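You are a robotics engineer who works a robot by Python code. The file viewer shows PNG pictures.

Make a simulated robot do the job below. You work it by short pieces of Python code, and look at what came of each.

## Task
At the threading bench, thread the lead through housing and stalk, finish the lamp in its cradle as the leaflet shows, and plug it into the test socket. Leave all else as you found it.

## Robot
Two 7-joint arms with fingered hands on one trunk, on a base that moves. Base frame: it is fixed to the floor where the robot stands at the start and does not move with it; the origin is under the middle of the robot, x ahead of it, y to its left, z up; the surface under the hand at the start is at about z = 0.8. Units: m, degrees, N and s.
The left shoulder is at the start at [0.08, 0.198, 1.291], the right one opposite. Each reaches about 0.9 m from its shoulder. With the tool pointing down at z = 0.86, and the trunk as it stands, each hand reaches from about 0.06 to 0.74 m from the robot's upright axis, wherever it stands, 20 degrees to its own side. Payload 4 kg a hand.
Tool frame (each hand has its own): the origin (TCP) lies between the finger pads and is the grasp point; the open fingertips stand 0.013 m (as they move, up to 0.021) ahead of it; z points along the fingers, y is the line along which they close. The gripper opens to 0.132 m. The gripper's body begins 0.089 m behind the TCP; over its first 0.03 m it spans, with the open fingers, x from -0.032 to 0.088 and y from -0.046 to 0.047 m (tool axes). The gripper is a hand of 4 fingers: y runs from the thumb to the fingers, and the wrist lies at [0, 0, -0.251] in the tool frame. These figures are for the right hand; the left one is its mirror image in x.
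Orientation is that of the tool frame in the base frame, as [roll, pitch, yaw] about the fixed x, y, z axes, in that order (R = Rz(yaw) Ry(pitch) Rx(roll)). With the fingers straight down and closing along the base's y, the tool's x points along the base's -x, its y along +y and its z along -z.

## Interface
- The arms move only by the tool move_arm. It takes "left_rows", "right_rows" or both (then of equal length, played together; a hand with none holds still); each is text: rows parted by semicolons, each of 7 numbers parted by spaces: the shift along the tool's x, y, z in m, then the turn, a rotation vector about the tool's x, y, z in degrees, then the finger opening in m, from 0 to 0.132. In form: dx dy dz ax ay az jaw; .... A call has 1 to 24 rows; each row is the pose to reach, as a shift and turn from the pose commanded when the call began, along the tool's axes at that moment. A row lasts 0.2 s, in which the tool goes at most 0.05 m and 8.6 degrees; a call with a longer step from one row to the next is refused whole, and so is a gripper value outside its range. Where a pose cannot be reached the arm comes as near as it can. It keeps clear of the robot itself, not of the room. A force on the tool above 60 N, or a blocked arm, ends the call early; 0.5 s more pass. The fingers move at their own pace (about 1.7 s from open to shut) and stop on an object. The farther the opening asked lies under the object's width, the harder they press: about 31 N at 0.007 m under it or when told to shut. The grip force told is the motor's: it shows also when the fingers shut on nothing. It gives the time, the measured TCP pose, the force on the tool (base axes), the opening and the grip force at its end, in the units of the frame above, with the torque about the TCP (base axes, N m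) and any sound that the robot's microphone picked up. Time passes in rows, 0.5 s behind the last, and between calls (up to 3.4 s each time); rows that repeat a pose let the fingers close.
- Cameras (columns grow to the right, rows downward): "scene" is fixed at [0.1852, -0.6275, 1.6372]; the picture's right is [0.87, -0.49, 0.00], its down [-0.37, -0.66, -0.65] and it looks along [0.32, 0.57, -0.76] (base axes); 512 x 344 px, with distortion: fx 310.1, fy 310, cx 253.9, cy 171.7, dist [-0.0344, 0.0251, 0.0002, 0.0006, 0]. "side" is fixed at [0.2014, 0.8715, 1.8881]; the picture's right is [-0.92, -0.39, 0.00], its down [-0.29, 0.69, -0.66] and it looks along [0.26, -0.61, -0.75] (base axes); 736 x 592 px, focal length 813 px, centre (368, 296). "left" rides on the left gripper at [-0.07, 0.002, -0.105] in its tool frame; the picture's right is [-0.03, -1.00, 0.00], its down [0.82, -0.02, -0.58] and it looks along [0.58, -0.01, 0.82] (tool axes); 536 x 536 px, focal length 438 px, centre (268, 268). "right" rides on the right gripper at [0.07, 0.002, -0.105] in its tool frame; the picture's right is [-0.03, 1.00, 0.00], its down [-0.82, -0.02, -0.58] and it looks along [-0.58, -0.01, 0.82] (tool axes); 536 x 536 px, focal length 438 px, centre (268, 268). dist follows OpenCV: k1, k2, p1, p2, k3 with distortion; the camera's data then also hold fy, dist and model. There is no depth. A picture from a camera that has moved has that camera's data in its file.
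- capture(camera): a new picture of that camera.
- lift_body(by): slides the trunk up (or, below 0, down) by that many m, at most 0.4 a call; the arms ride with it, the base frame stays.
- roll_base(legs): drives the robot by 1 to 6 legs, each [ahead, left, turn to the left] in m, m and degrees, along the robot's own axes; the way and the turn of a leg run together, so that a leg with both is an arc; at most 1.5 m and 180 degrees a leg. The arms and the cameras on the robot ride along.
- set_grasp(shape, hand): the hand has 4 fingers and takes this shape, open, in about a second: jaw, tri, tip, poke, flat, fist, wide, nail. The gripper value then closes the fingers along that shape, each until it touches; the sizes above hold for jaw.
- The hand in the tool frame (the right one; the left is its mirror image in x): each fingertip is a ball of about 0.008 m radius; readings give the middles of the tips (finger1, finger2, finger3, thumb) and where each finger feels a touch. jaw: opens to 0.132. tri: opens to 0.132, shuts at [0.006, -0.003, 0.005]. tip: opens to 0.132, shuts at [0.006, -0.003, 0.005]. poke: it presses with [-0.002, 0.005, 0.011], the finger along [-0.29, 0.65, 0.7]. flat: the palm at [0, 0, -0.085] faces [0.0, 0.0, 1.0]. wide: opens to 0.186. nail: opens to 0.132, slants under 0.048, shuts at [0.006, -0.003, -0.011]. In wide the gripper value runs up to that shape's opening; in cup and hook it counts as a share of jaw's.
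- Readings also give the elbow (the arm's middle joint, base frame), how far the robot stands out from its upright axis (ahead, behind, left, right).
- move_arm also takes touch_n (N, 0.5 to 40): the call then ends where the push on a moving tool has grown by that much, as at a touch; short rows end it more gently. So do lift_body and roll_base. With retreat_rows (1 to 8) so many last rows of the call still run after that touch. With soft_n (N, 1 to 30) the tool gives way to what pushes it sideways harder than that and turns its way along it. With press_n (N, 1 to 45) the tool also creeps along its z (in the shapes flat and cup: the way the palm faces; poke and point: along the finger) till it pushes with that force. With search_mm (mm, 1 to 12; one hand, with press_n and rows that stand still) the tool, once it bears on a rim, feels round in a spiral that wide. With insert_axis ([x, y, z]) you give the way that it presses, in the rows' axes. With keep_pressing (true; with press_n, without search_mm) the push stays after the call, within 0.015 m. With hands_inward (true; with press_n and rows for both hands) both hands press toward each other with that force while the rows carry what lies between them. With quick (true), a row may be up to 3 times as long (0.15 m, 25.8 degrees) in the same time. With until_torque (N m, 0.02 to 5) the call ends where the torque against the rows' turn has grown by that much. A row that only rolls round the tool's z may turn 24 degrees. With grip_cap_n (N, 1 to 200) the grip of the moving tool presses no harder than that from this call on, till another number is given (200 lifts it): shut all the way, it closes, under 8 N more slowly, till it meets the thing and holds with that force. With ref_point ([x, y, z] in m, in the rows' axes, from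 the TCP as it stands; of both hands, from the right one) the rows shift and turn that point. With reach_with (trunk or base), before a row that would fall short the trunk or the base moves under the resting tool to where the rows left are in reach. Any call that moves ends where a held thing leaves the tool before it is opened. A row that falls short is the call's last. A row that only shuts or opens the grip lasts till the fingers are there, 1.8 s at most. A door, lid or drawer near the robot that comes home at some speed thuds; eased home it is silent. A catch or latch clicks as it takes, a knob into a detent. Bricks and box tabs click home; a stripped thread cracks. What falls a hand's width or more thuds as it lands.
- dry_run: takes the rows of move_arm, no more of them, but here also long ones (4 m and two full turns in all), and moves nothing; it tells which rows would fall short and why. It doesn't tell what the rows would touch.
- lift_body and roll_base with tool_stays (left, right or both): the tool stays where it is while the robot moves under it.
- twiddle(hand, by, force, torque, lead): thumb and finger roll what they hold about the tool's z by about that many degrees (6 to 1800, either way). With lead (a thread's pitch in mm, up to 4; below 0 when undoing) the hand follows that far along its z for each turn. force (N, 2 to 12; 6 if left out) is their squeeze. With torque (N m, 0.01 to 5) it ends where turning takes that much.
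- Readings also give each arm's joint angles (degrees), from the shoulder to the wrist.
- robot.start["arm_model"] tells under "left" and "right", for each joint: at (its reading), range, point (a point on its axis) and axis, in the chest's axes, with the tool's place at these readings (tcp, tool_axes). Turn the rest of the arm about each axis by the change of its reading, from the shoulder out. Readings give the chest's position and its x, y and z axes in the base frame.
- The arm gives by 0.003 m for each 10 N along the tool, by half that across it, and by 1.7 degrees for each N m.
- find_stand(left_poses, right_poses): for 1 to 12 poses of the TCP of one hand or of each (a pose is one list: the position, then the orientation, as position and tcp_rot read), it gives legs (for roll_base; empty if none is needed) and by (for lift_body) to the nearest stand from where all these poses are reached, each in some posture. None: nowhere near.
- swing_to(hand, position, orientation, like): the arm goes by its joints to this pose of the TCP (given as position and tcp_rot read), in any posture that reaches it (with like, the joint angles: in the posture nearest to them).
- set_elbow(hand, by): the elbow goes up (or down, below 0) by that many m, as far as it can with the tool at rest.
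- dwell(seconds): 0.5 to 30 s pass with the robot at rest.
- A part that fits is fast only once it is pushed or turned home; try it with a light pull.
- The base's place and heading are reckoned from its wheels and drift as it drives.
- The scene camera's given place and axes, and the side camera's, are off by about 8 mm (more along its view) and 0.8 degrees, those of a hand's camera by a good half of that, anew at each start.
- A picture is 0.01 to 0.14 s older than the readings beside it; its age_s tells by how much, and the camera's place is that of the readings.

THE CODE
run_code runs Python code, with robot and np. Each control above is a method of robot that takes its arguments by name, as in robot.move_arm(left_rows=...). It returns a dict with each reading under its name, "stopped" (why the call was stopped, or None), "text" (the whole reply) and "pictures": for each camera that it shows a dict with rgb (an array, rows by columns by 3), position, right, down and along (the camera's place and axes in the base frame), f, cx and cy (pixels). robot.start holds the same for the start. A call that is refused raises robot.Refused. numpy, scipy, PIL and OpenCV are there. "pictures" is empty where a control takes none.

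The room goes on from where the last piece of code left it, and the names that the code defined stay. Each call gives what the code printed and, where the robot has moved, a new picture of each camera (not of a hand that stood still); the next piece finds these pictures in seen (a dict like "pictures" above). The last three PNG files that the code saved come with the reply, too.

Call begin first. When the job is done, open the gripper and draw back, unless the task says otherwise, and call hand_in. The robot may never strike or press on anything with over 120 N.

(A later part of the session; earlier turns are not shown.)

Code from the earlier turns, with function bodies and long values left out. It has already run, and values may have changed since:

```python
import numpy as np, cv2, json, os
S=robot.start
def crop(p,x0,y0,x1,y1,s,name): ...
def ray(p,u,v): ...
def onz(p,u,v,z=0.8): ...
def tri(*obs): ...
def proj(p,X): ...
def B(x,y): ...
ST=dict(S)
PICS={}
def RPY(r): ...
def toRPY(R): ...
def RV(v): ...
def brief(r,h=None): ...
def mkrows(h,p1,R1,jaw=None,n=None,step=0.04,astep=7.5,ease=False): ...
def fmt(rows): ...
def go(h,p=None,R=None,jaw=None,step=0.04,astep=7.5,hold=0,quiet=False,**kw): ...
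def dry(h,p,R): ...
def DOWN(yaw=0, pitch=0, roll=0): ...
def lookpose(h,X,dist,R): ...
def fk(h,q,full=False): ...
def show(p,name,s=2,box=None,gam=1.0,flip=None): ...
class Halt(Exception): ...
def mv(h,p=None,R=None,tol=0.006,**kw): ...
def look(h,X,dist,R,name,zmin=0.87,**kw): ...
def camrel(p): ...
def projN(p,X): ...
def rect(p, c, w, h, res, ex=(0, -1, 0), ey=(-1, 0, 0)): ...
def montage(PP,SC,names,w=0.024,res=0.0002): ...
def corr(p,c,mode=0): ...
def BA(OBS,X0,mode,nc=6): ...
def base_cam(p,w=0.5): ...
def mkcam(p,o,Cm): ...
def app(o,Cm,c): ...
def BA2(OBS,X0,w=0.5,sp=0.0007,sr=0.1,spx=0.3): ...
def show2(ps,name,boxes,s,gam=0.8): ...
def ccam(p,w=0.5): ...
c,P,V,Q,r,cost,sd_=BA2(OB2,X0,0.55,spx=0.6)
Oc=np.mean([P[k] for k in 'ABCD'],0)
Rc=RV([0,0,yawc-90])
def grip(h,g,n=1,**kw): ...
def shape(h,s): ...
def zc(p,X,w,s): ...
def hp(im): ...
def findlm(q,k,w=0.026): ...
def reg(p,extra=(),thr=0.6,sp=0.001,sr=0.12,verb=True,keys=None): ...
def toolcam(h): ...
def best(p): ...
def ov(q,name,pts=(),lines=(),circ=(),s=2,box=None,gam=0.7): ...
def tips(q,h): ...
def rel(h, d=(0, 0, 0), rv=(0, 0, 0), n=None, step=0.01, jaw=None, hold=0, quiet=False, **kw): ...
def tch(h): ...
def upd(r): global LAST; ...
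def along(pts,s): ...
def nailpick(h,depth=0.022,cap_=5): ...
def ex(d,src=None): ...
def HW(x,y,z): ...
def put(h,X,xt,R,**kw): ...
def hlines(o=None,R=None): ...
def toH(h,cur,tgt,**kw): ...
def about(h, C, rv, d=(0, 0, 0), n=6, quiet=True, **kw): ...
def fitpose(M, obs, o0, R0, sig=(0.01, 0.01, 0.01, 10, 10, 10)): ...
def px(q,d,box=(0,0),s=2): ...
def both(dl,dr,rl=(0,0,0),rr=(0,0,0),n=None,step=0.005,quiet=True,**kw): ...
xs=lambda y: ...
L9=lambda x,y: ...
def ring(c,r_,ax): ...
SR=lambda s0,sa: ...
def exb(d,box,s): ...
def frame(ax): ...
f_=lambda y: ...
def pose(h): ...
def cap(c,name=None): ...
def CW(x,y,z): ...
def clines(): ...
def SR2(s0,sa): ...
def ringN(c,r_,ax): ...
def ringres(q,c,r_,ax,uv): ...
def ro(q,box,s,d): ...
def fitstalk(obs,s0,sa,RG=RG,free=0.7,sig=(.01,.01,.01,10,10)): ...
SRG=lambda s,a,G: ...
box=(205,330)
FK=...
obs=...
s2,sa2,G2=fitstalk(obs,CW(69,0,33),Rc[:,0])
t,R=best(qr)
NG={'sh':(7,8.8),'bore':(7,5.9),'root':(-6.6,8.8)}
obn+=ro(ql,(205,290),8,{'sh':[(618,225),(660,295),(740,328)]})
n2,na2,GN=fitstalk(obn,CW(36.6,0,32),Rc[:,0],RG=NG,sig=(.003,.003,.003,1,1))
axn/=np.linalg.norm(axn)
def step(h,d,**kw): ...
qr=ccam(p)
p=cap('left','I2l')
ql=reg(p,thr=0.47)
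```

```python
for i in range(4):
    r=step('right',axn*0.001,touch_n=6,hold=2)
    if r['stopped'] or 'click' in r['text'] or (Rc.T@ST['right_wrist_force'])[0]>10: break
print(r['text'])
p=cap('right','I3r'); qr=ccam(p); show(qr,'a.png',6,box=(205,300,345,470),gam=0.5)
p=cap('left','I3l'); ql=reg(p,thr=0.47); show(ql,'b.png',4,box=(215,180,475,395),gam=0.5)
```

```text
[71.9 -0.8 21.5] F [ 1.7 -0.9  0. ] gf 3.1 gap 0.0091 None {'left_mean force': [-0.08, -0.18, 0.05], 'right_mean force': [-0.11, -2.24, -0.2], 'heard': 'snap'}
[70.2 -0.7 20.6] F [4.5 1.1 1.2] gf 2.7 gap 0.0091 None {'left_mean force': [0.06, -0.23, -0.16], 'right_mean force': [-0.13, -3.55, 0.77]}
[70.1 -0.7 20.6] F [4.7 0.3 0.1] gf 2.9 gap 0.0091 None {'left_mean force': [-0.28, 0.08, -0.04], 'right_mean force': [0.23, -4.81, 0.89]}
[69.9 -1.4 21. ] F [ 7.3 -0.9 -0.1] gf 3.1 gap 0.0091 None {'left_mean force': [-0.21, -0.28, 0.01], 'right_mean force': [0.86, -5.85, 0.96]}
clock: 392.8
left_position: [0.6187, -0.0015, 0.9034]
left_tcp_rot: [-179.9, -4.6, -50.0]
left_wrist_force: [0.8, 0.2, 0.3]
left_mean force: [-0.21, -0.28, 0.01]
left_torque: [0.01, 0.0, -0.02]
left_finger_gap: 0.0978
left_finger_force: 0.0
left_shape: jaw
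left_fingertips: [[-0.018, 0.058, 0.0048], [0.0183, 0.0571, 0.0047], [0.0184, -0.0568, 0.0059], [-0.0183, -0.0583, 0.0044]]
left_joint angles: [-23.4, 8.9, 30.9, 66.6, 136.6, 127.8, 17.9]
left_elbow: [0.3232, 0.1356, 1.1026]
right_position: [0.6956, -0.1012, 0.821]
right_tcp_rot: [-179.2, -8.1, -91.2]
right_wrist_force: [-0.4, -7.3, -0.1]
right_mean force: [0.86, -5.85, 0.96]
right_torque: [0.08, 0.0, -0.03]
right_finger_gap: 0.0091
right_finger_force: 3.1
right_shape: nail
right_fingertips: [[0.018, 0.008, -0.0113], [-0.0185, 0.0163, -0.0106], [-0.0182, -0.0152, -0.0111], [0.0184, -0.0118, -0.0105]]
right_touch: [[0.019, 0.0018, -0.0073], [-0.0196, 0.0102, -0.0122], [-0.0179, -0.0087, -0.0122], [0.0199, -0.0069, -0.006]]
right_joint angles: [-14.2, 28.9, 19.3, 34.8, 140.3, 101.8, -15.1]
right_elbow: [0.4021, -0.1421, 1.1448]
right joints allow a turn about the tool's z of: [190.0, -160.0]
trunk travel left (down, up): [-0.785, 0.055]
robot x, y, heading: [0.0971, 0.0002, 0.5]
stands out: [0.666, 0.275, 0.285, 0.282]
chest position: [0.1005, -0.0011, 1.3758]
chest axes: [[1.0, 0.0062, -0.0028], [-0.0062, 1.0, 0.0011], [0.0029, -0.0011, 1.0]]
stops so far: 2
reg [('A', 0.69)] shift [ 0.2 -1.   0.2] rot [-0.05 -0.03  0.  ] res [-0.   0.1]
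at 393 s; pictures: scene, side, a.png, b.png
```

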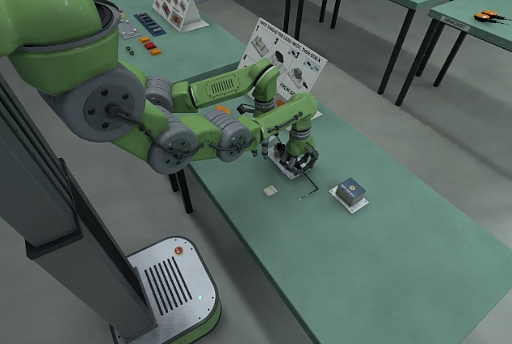

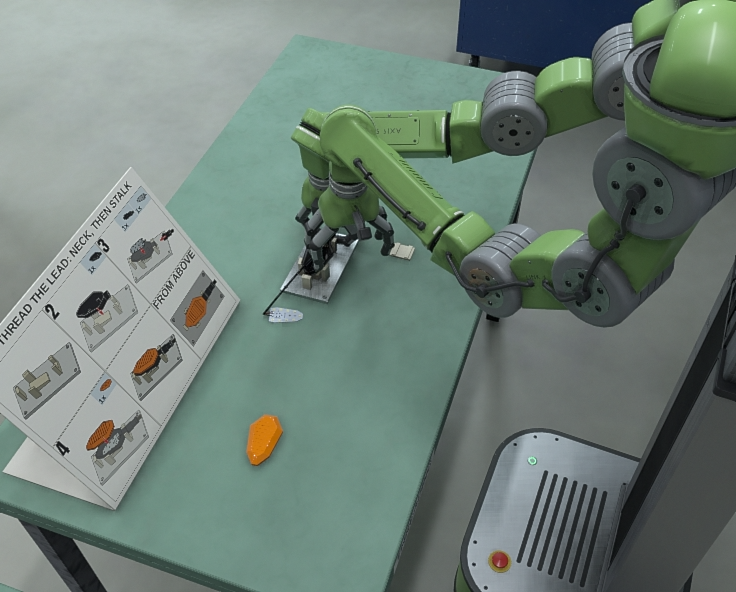

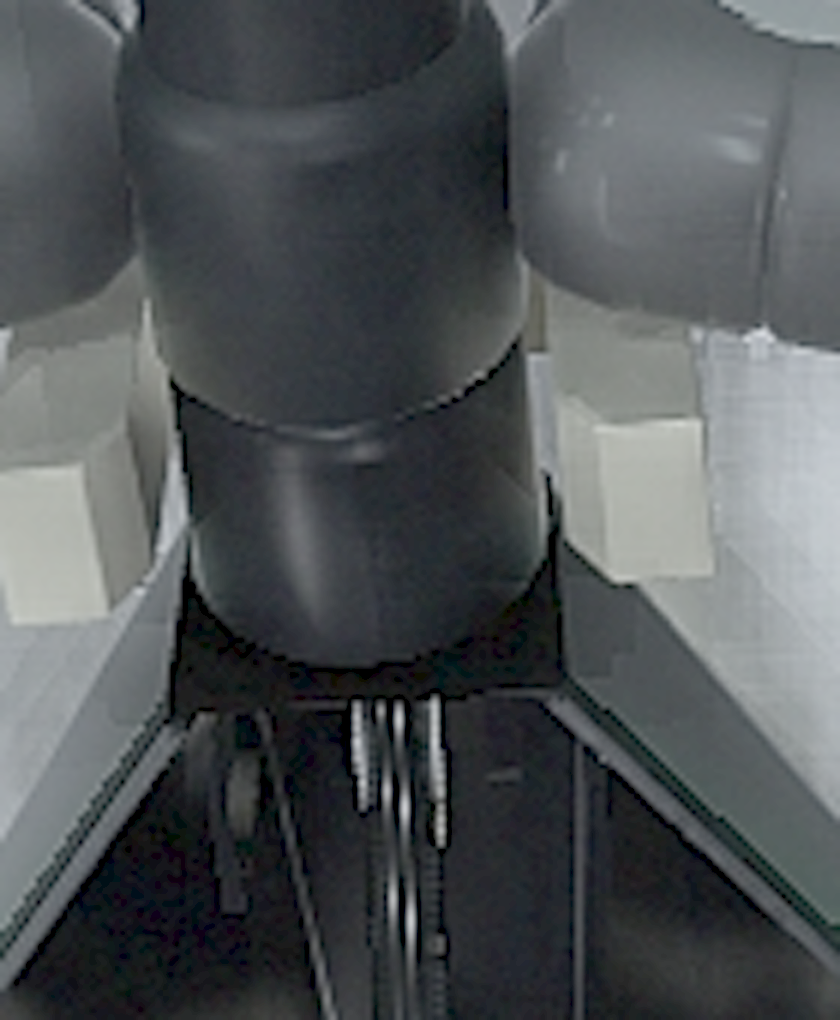

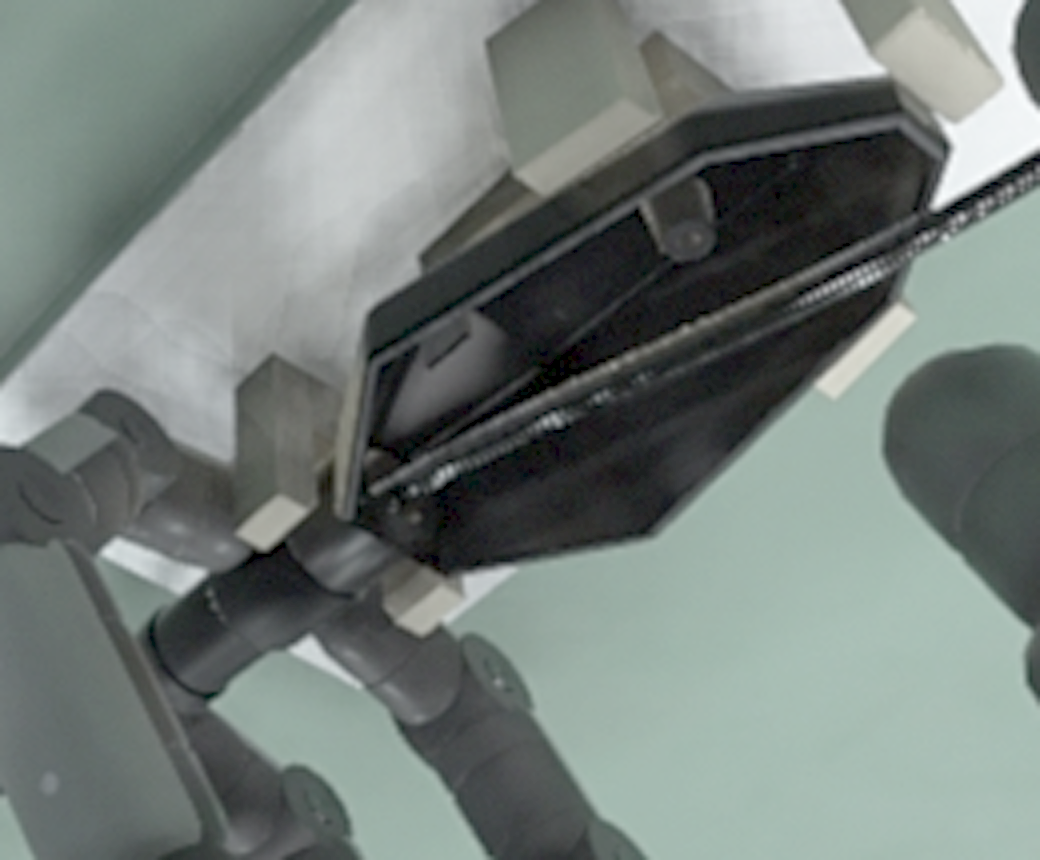

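```python
for i in range(7):
    r=step('right',-axn*0.0015,hold=3)
    if r['stopped'] or (Rc.T@r['right_mean force'])[0]<-1.5: break
p=cap('right','I4r'); qr=ccam(p); show(qr,'a.png',6,box=(205,300,345,470),gam=0.5)
p=cap('left','I4l'); ql=reg(p,thr=0.47); show(ql,'b.png',4,box=(215,180,475,395),gam=0.5)
```

```text
[70.1 -1.6 21. ] F [ 3.2 -0.   0.9] gf 2.3 gap 0.0091 None {'left_mean force': [0.02, 0.17, 0.05], 'right_mean force': [0.38, -3.42, 0.08]}
[70.4 -0.8 19.9] F [-0.2  0.2 -0.3] gf 3.1 gap 0.009 None {'left_mean force': [0.11, 0.05, -0.1], 'right_mean force': [0.03, -0.67, -0.34]}
[71.8 -1.2 19.2] F [-0.7  1.2 -0.1] gf 2.9 gap 0.009 None {'left_mean force': [-0.26, 0.07, -0.21], 'right_mean force': [0.46, -0.01, 0.24]}
[74.5 -2.3 21. ] F [-0.  -0.2 -1.1] gf 2.7 gap 0.009 None {'left_mean force': [0.23, -0.24, -0.13], 'right_mean force': [0.06, 0.34, -0.07]}
[75.4 -2.  20.7] F [-1.  -0.4 -0.9] gf 3.0 gap 0.009 None {'left_mean force': [0.02, 0.37, -0.21], 'right_mean force': [-0.2, 1.1, -0.01]}
[75.8 -2.3 21.1] F [-4.   1.4 -1.2] gf 3.2 gap 0.009 None {'left_mean force': [-0.15, 0.54, -0.02], 'right_mean force': [0.1, 3.58, -1.44]}
reg [('A', 0.7), ('C', 0.58)] shift [ 3.9 -2.9 -8. ] rot [0.21 0.01 0.26] res [ 0.1  0.4 -0.1 -1.2]
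at 399 s; pictures: scene, right, side, a.png, b.png
```

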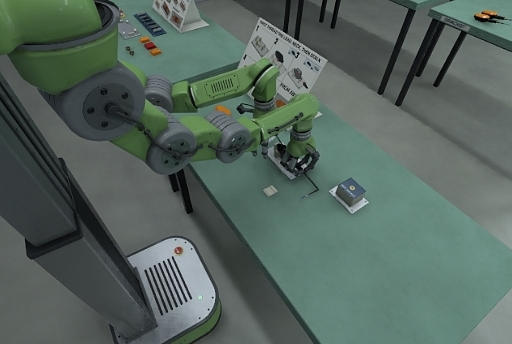

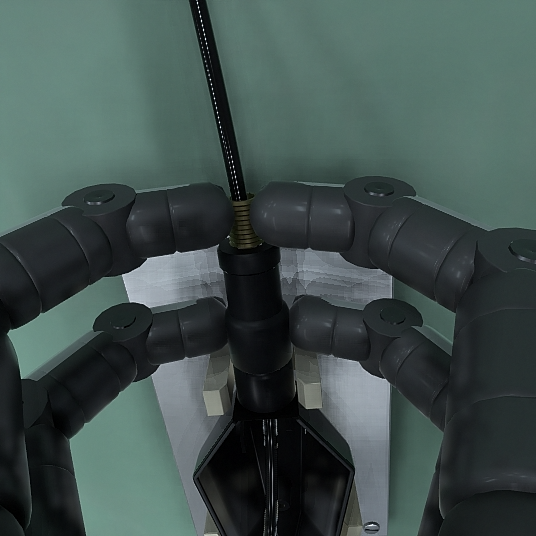

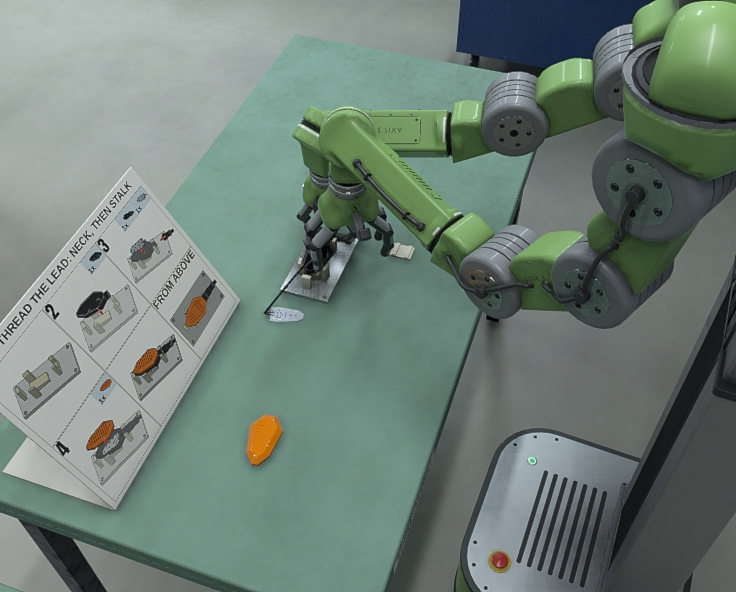

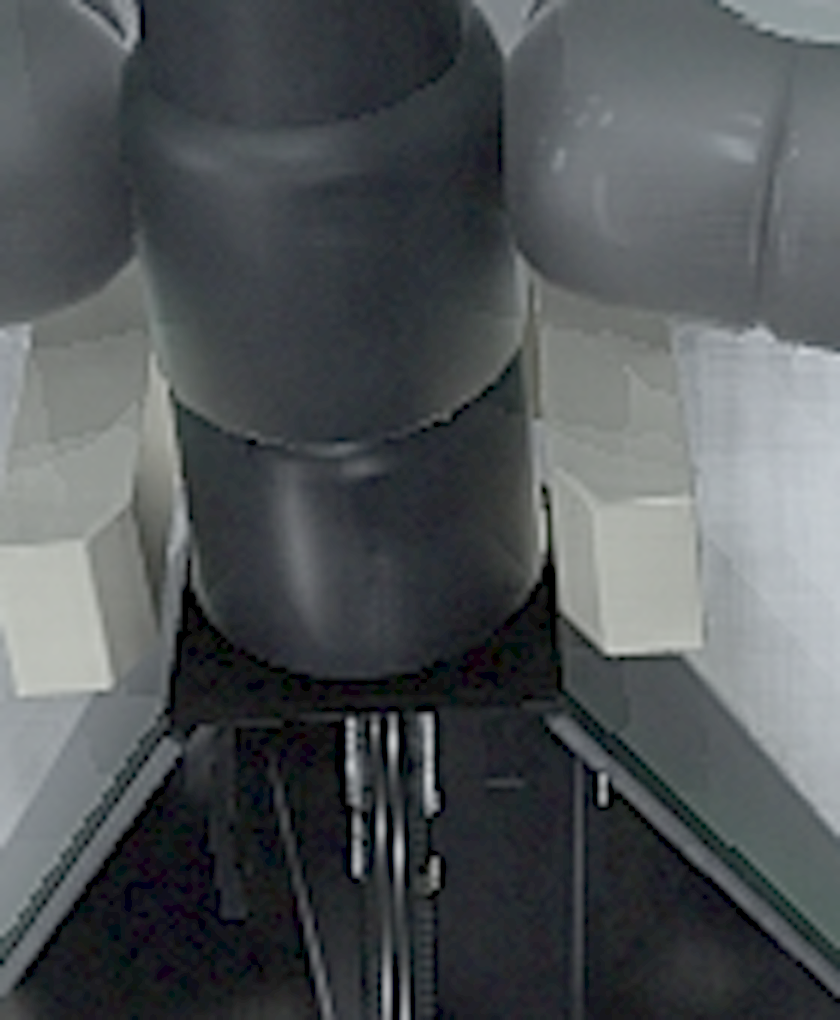

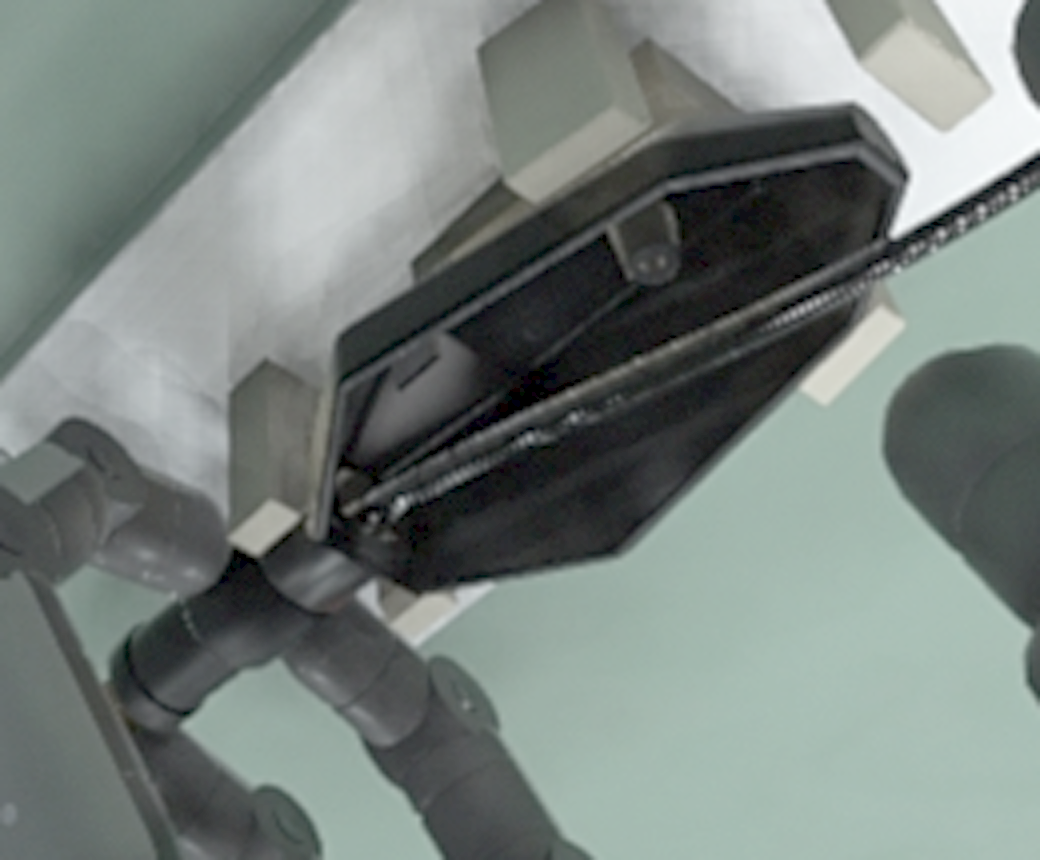

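```python
r=step('right',axn*0.004,hold=3)
r=grip('right',0.022,n=3); r=grip('right',0.04,n=2); brief(r,'right'); tch('right')
r=rel('right',[0,-0.005,0.03],step=0.005,touch_n=3)
r=rel('right',[0,-0.10,0.04],step=0.02)
p=cap('right','J0r'); qr=reg(p,thr=0.47); show(qr,'a.png',2,gam=0.7)
p=cap('left','J0l'); ql=reg(p,thr=0.47); show(ql,'b.png',2,gam=0.7)
```

```text
[73.8 -2.4 19.6] F [ 0.5  0.2 -0.8] gf 2.5 gap 0.009 None {'left_mean force': [-0.18, 0.2, 0.26], 'right_mean force': [0.13, -0.09, -0.45]}
right p [0.6949, -0.1051, 0.8198] r [-179.2, -8.1, -91.2] F [0.5, 0.0, 0.2] T [0.02, 0.02, 0.03] gap 0.0387 gf 0.1 j [-13.7, 28.3, 19.8, 35.3, 140.1, 102.1, -15.7]
  t 403.7 stopped None {'left_mean force': [0.15, -0.12, -0.15], 'right_mean force': [0.01, 0.17, -0.23], "right joints allow a turn about the tool's z of": [190.0, -160.0], 'stops so far': 2}
  tips [[0.0183, 0.0282, -0.0105], [-0.0182, 0.0279, -0.0109], [-0.0182, -0.0275, -0.0104], [0.0177, -0.0277, -0.0109]] touch None
right p [0.6946, -0.1099, 0.8511] r [-179.2, -8.1, -91.2] F [0.3, 0.2, -1.0] T [0.02, 0.0, 0.02] gap 0.0387 gf 0.0 j [-13.2, 24.3, 26.3, 38.3, 136.6, 109.5, -20.5]
  t 405.5 stopped None {"right joints allow a turn about the tool's z of": [190.0, -160.0], 'stops so far': 2}
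right p [0.6953, -0.2112, 0.8892] r [-179.2, -8.0, -91.2] F [-1.0, -1.0, -0.6] T [0.04, -0.02, 0.02] gap 0.0387 gf 0.0 j [-2.1, 16.6, 36.7, 42.8, 132.3, 117.7, -36.9]
  t 407.2 stopped None {"right joints allow a turn about the tool's z of": [210.0, -140.0], 'stops so far': 2}
reg [('A', 0.48)] shift [-0.3  0.2  0.4] rot [-0.04  0.03 -0.01] res [0. 0.]
reg [('A', 0.69), ('C', 0.79), ('D', 0.8)] shift [ 0.7 -1.5 -0.5] rot [-0.08 -0.   -0.02] res [-0.2  0.   0.3 -0.1 -0.1  0.2]
at 407 s; pictures: scene, right, side, a.png, b.png
```

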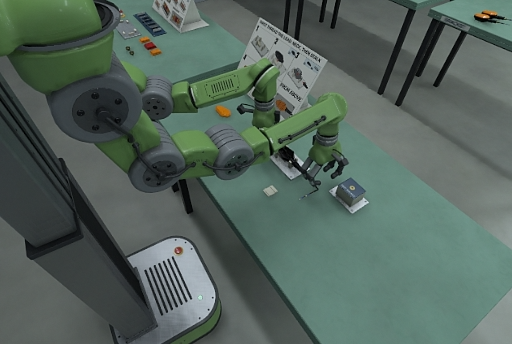

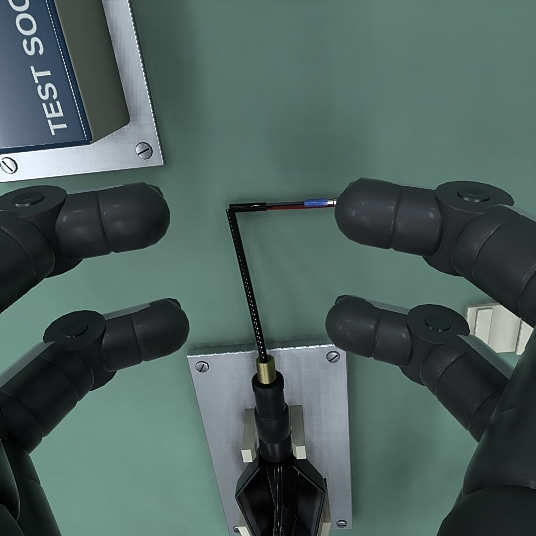

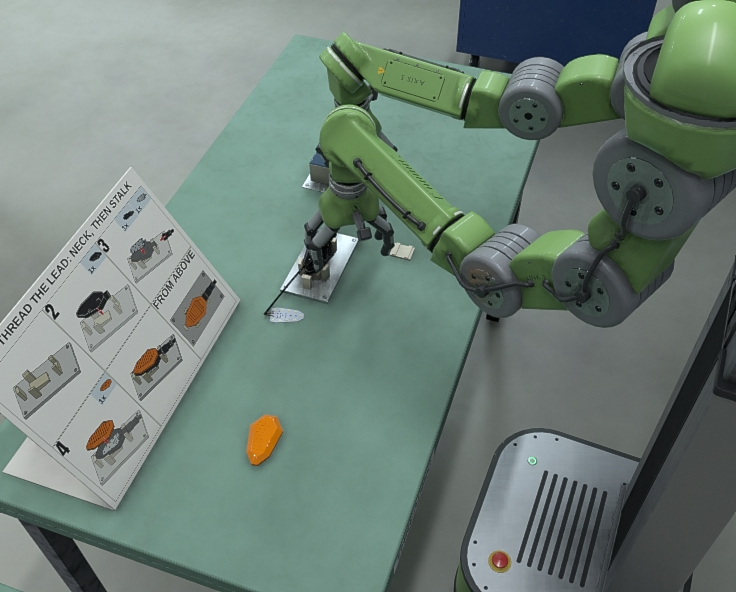

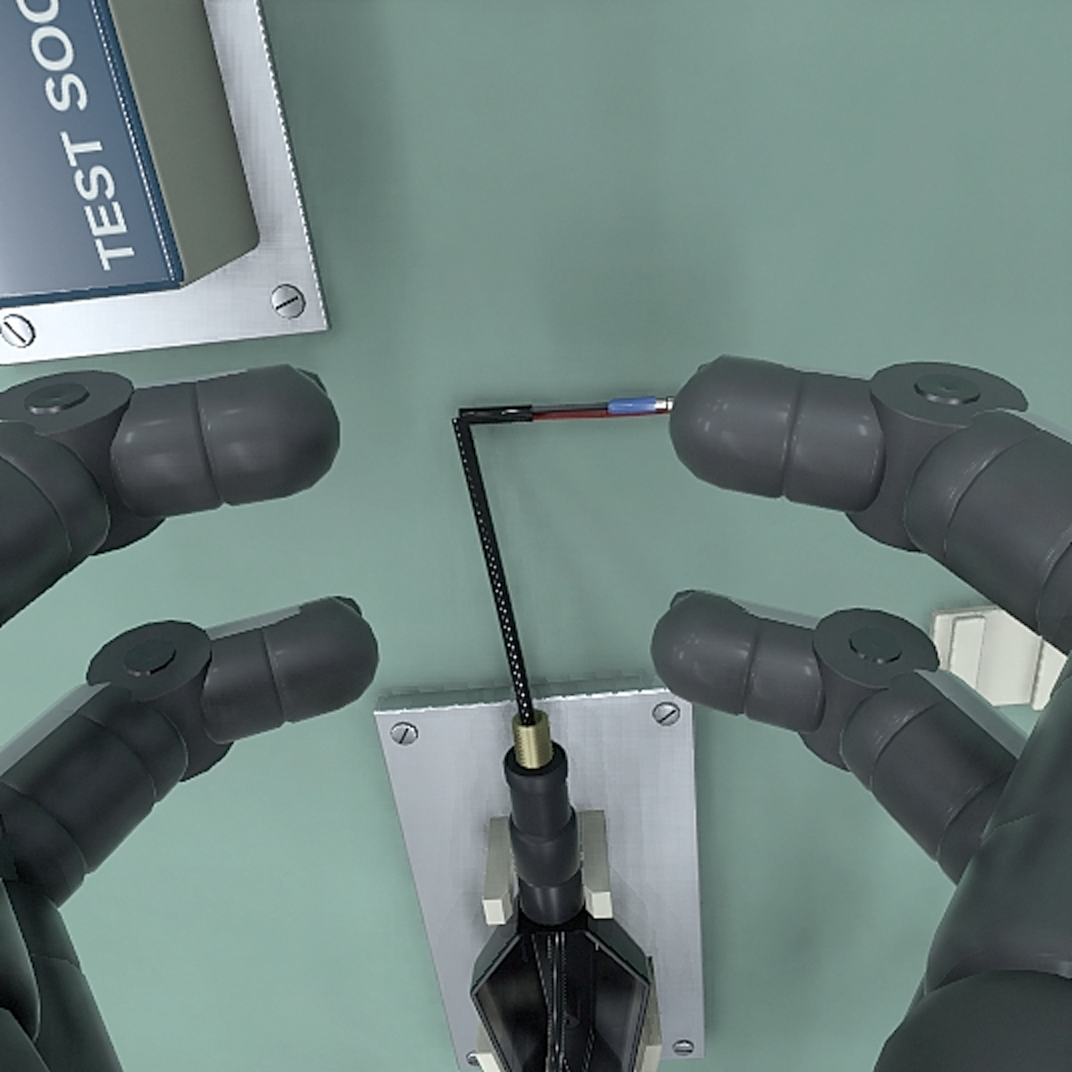

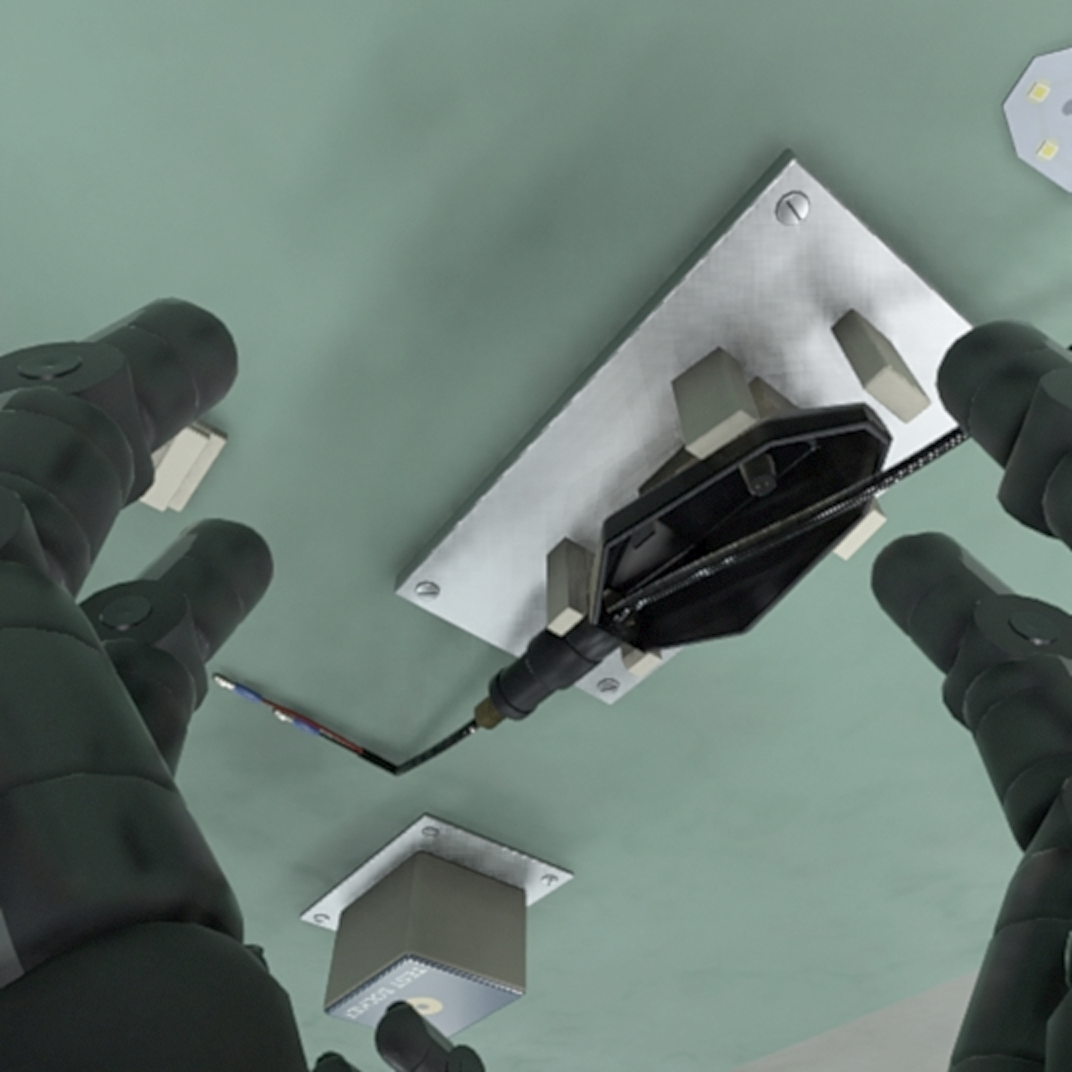

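```python
Bc=np.array([0.695,0.10,0.815])
mv('left',np.array([0.63,0.05,0.92]),DOWN(130,5),jaw=0.132)
p=look('left',Bc+[0,-0.02,0],0.19,DOWN(170,0),'K0',zmin=0.89); q0=reg(p,thr=0.47); show(q0,'a.png',2,gam=0.8)
p=look('left',Bc+[0,-0.02,0],0.19,DOWN(90,0),'K1',zmin=0.89); q1=reg(p,thr=0.47); show(q1,'b.png',2,gam=0.8)
```

```text
K0 [0.6353 0.0899 0.8914] err 0.0023 [-13.6, 11.0, 27.5, 66.4, 131.6, 132.5, 44.7]
reg [('A', 0.66), ('B', 0.79)] shift [ 0.1 -0.9 -0.2] rot [ 0.   -0.06  0.02] res [ 0.1  0.1 -0.2 -0.1]
K1 [0.6957 0.1396 0.8948] err 0.0021 [-7.1, 21.0, 29.3, 48.2, 137.6, 122.1, -35.8]
reg [('A', 0.55), ('B', 0.66), ('C', 0.78), ('D', 0.66)] shift [-0.  -0.4  0.1] rot [-0.04  0.    0.01] res [ 0.1  0.1 -0.1 -0.2  0.1 -0.2 -0.1  0.3]
at 413 s; pictures: scene, left, side, a.png, b.png
```

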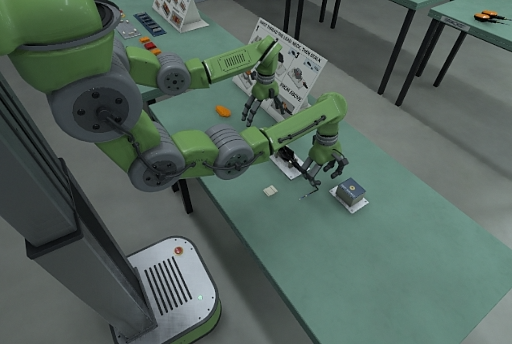

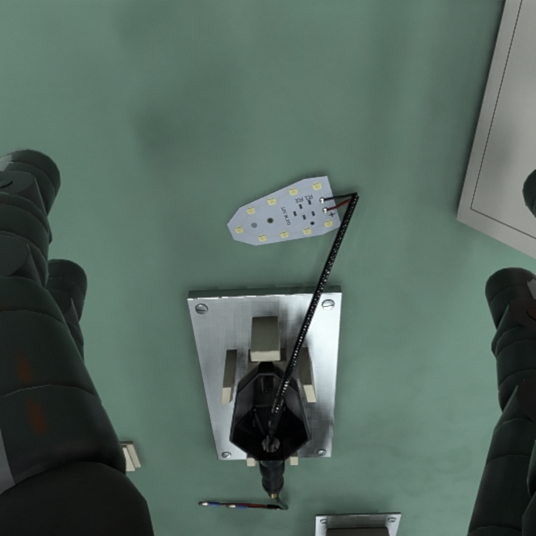

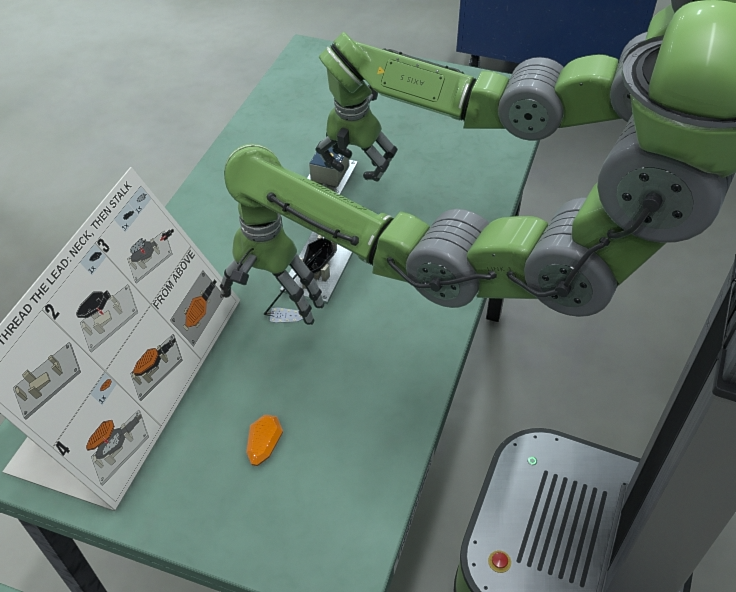

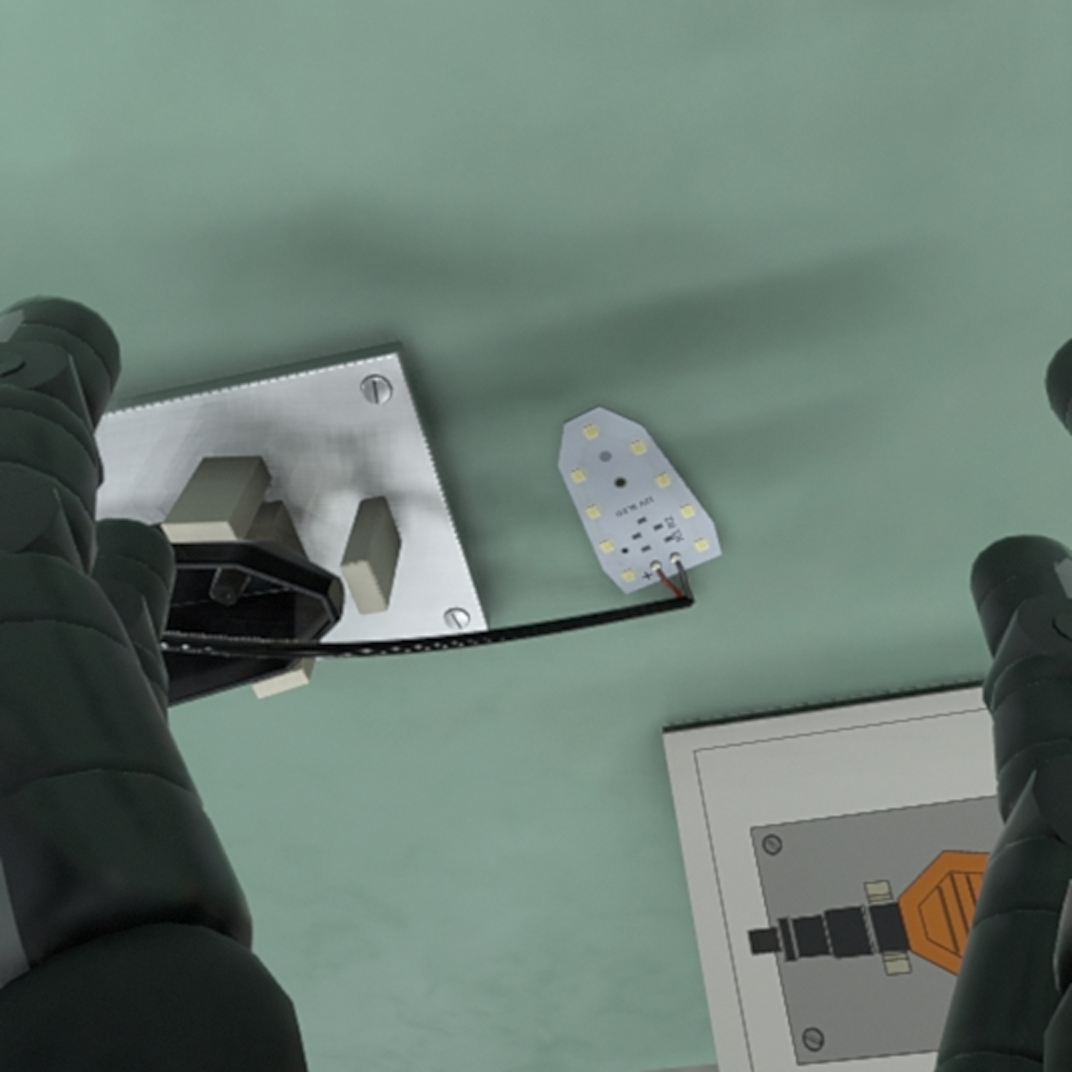

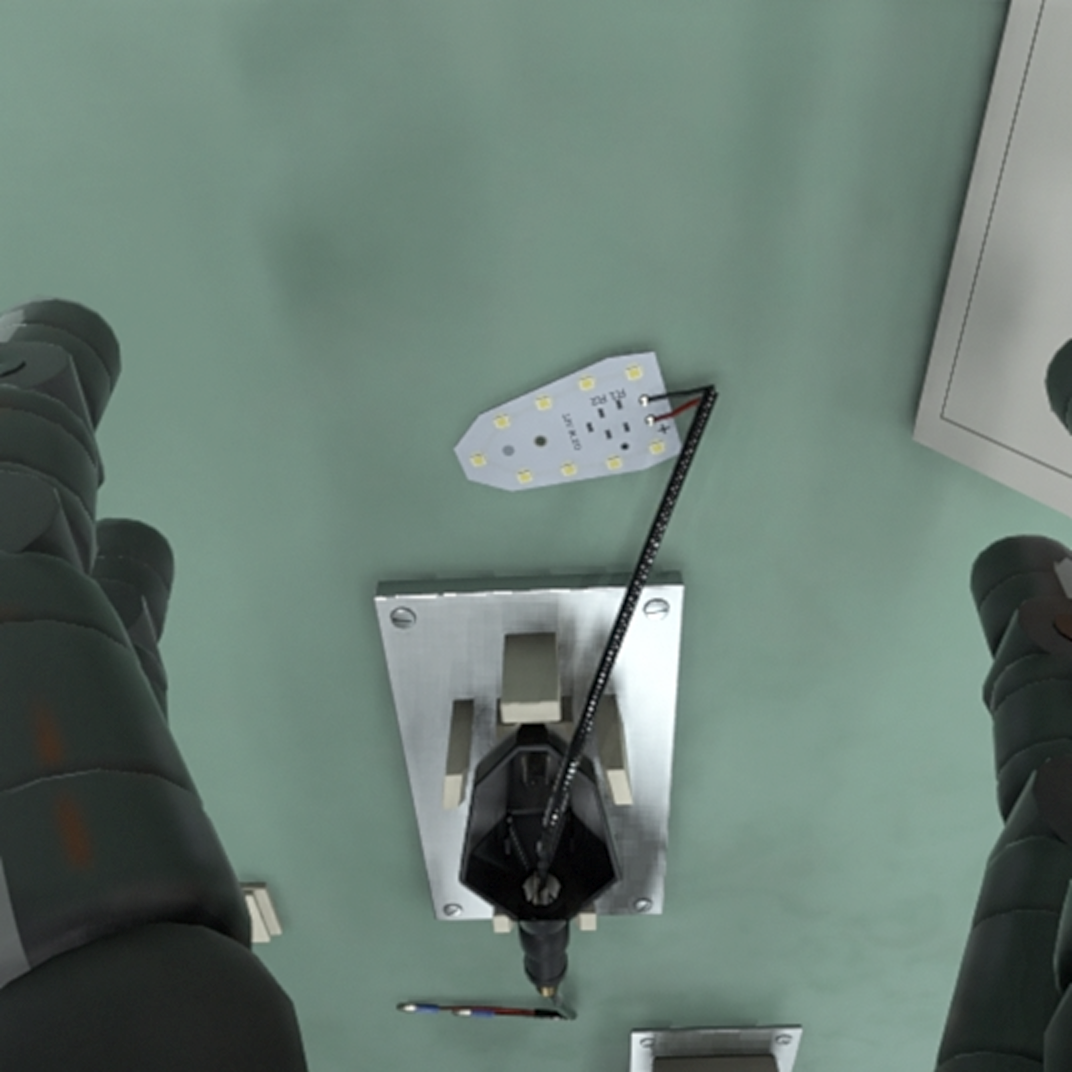

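```python
BP={'t+':((600,406),(454,450)),'t-':((565,423),(467,479)),'m+':((641,425),(478,413)),'m-':((559,466),(513,491)),'w+':((712,517),(610,358)),'w-':((605,564),(643,470)),'r+':((721,555),(654,352)),'r-':((626,593),(678,457)),'hole':((620,483),(540,441)),'dot':((605,457),(508,451)),'J':((690,601),(713,388)),
'l0':((591,431),(478,460)),'l1+':((639,447),(502,421)),'l1-':((578,475),(525,476)),'l2+':((664,480),(544,403)),'l2-':((593,511),(569,469)),'l3+':((688,511),(587,383)),'l3-':((607,546),(614,463)),'l4+':((702,545),(634,372)),'l4-':((629,575),(657,448))}
BW={}
for k,(a,b) in BP.items():
    BW[k],e=tri((q0,a[0]/2,a[1]/2),(q1,b[0]/2,b[1]/2)); print(k,BW[k],e)
A=np.array([BW[k] for k in BW if k!='J']); c=A.mean(0); n=np.linalg.svd(A-c)[2][2]; n*=np.sign(n[2])
bx=(BW['r+']+BW['r-']+BW['l4+']+BW['l4-'])/4-(BW['t+']+BW['t-']+BW['l1+']+BW['l1-'])/4; bx-=n*(bx@n); bx/=np.linalg.norm(bx)
RB=np.array([bx,np.cross(n,bx),n]).T; OB=(BW['r+']+BW['r-'])/2
print('board frame',OB,toRPY(RB))
for k in BW: print(k,(RB.T@(BW[k]-OB)*1000).round(1))
show(q0,'a.png',7,box=(260,190,380,320),gam=1.0); show(q1,'b.png',7,box=(215,160,370,260),gam=1.0)
```

```text
t+ [0.6678 0.0931 0.8027] [0.16, 0.16]
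t- [0.6712 0.0839 0.8025] [0.09, 0.09]
m+ [0.6746 0.1034 0.802 ] [0.37, 0.37]
m- [0.6836 0.0806 0.8028] [0.06, 0.06]
w+ [0.7071 0.12   0.8015] [0.64, 0.64]
w- [0.718  0.089  0.8032] [0.77, 0.77]
r+ [0.7181 0.1223 0.804 ] [0.11, 0.11]
r- [0.7267 0.0943 0.806 ] [0.27, 0.27]
hole [0.6907 0.0963 0.8031] [0.18, 0.18]
dot [0.6823 0.0931 0.803 ] [0.13, 0.13]
J [0.7339 0.1129 0.8037] [0.06, 0.06]
l0 [0.6742 0.0902 0.803 ] [0.03, 0.03]
l1+ [0.6806 0.1021 0.8031] [0.02, 0.02]
l1- [0.6869 0.0854 0.8028] [0.09, 0.09]
l2+ [0.6913 0.1078 0.8037] [0.04, 0.04]
l2- [0.6987 0.0881 0.8032] [0.07, 0.07]
l3+ [0.702  0.1137 0.8039] [0.01, 0.01]
l3- [0.7105 0.0907 0.804 ] [0.01, 0.01]
l4+ [0.7135 0.117  0.8043] [0.1, 0.1]
l4- [0.7213 0.0959 0.8044] [0.09, 0.09]
board frame [0.7224 0.1083 0.805 ] [-1.6027 -1.8088 20.5669]
t+ [-56.5   5.   -0.4]
t- [-56.6  -4.8  -0.8]
m+ [-46.5  12.2  -1.2]
m- [-46.1 -12.2  -1.1]
w+ [-10.3  16.4  -2.6]
w- [-11.  -16.5  -1.8]
r+ [ 0.8 14.6 -0.6]
r- [ -0.8 -14.6   0.6]
hole [-33.9  -0.1  -0.8]
dot [-42.9  -0.1  -0.6]
J [12.4  0.3 -1.7]
l0 [-51.5  -0.   -0.4]
l1+ [-41.3   8.9  -0.3]
l1- [-41.3  -8.9  -1.1]
l2+ [-29.3  10.5  -0.1]
l2- [-29.4 -10.5  -1.1]
l3+ [-17.2  12.2  -0.2]
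l3- [-17.4 -12.3  -0.8]
l4+ [-5.2 11.3 -0.1]
l4- [ -5.4 -11.2  -0.7]
at 413 s; pictures: a.png, b.png
```

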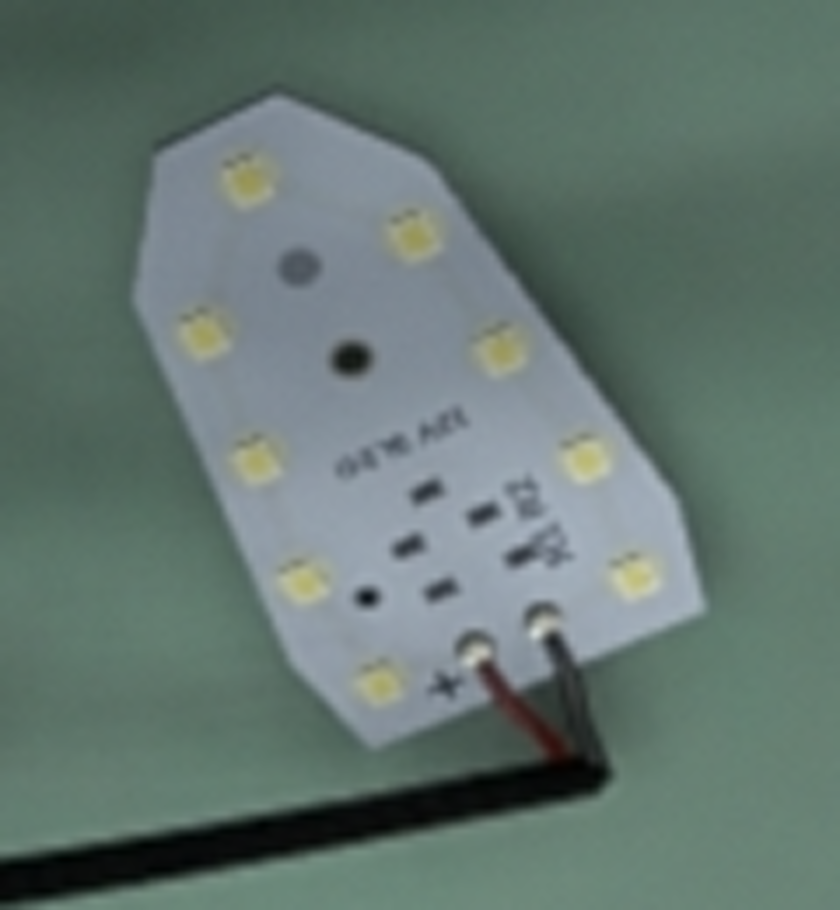

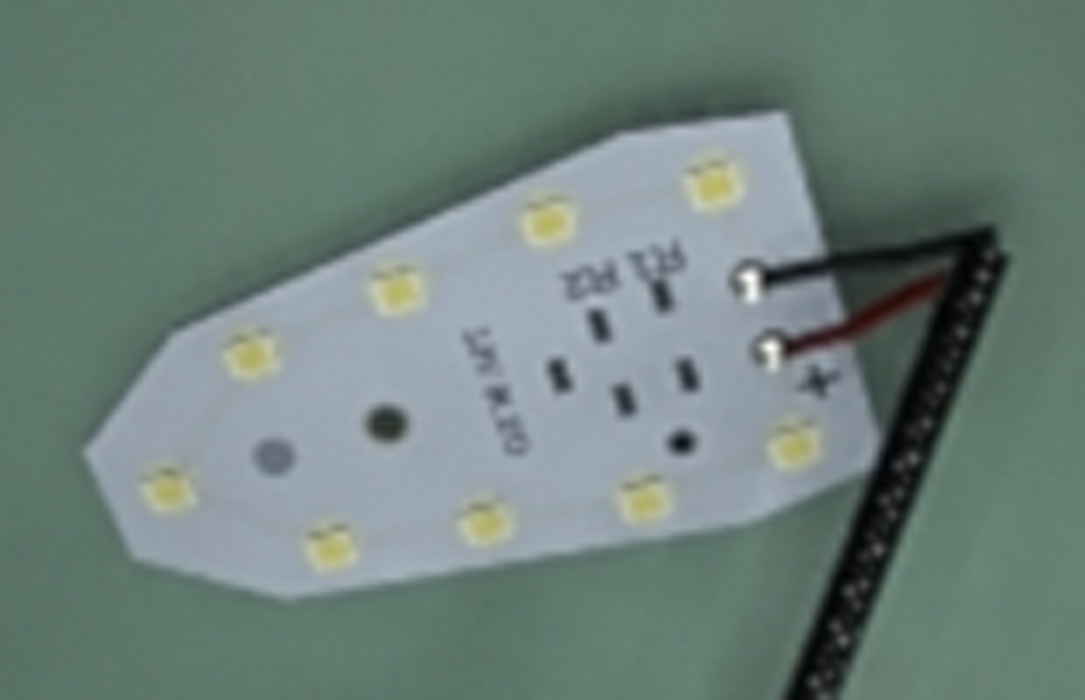

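```python
print('leaflet corner',onz(q0,665/2,729/2),onz(q0,980/2,682/2),onz(q1,914/2,438/2),onz(q1,1008/2,0))
mv('left',np.array([0.66,0.13,0.90]),DOWN(110,0))
r=shape('left','poke'); print(r['text'])
p=cap('left'); show(p,'a.png',2,gam=0.7)
p=cap('side'); show(p,'b.png',4,box=(200,170,400,380),gam=0.7)
```

```text
leaflet corner [0.7914 0.1025 0.8   ] [0.7839 0.2037 0.8   ] [0.7903 0.0979 0.8   ] [0.7822 0.1975 0.8   ]
clock: 415.3
left_position: [0.6583, 0.1293, 0.9019]
left_tcp_rot: [-179.4, -0.1, -69.8]
left_wrist_force: [0.2, 0.6, 0.0]
left_torque: [0.01, 0.02, -0.01]
left_finger_gap: 0.0
left_finger_force: 0.1
left_shape: poke
left_fingertips: [[-0.0184, 0.0098, -0.0323], [0.0181, 0.0093, -0.0298], [0.0176, -0.0105, -0.0296], [-0.0009, 0.004, 0.0056]]
left_joint angles: [-8.6, 11.1, 34.1, 58.4, 133.4, 129.1, -18.1]
left_elbow: [0.3498, 0.17, 1.1157]
right_position: [0.6951, -0.211, 0.8897]
right_tcp_rot: [-179.2, -8.0, -91.1]
right_wrist_force: [-0.3, 0.1, 0.5]
right_torque: [0.01, -0.02, 0.0]
right_finger_gap: 0.0387
right_finger_force: 0.0
right_shape: nail
right_fingertips: [[0.0183, 0.0282, -0.0105], [-0.0182, 0.0279, -0.0109], [-0.0182, -0.0275, -0.0104], [0.0177, -0.0277, -0.0109]]
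right_joint angles: [-2.1, 16.5, 36.9, 42.8, 132.1, 117.9, -37.0]
right_elbow: [0.3815, -0.1897, 1.146]
trunk travel left (down, up): [-0.785, 0.055]
robot x, y, heading: [0.0971, 0.0002, 0.5]
stands out: [0.672, 0.275, 0.275, 0.29]
chest position: [0.1006, -0.0011, 1.3754]
chest axes: [[1.0, 0.0063, -0.0029], [-0.0063, 1.0, 0.0002], [0.0029, -0.0001, 1.0]]
stops so far: 2
at 415 s; pictures: scene, left, side, a.png, b.png
```

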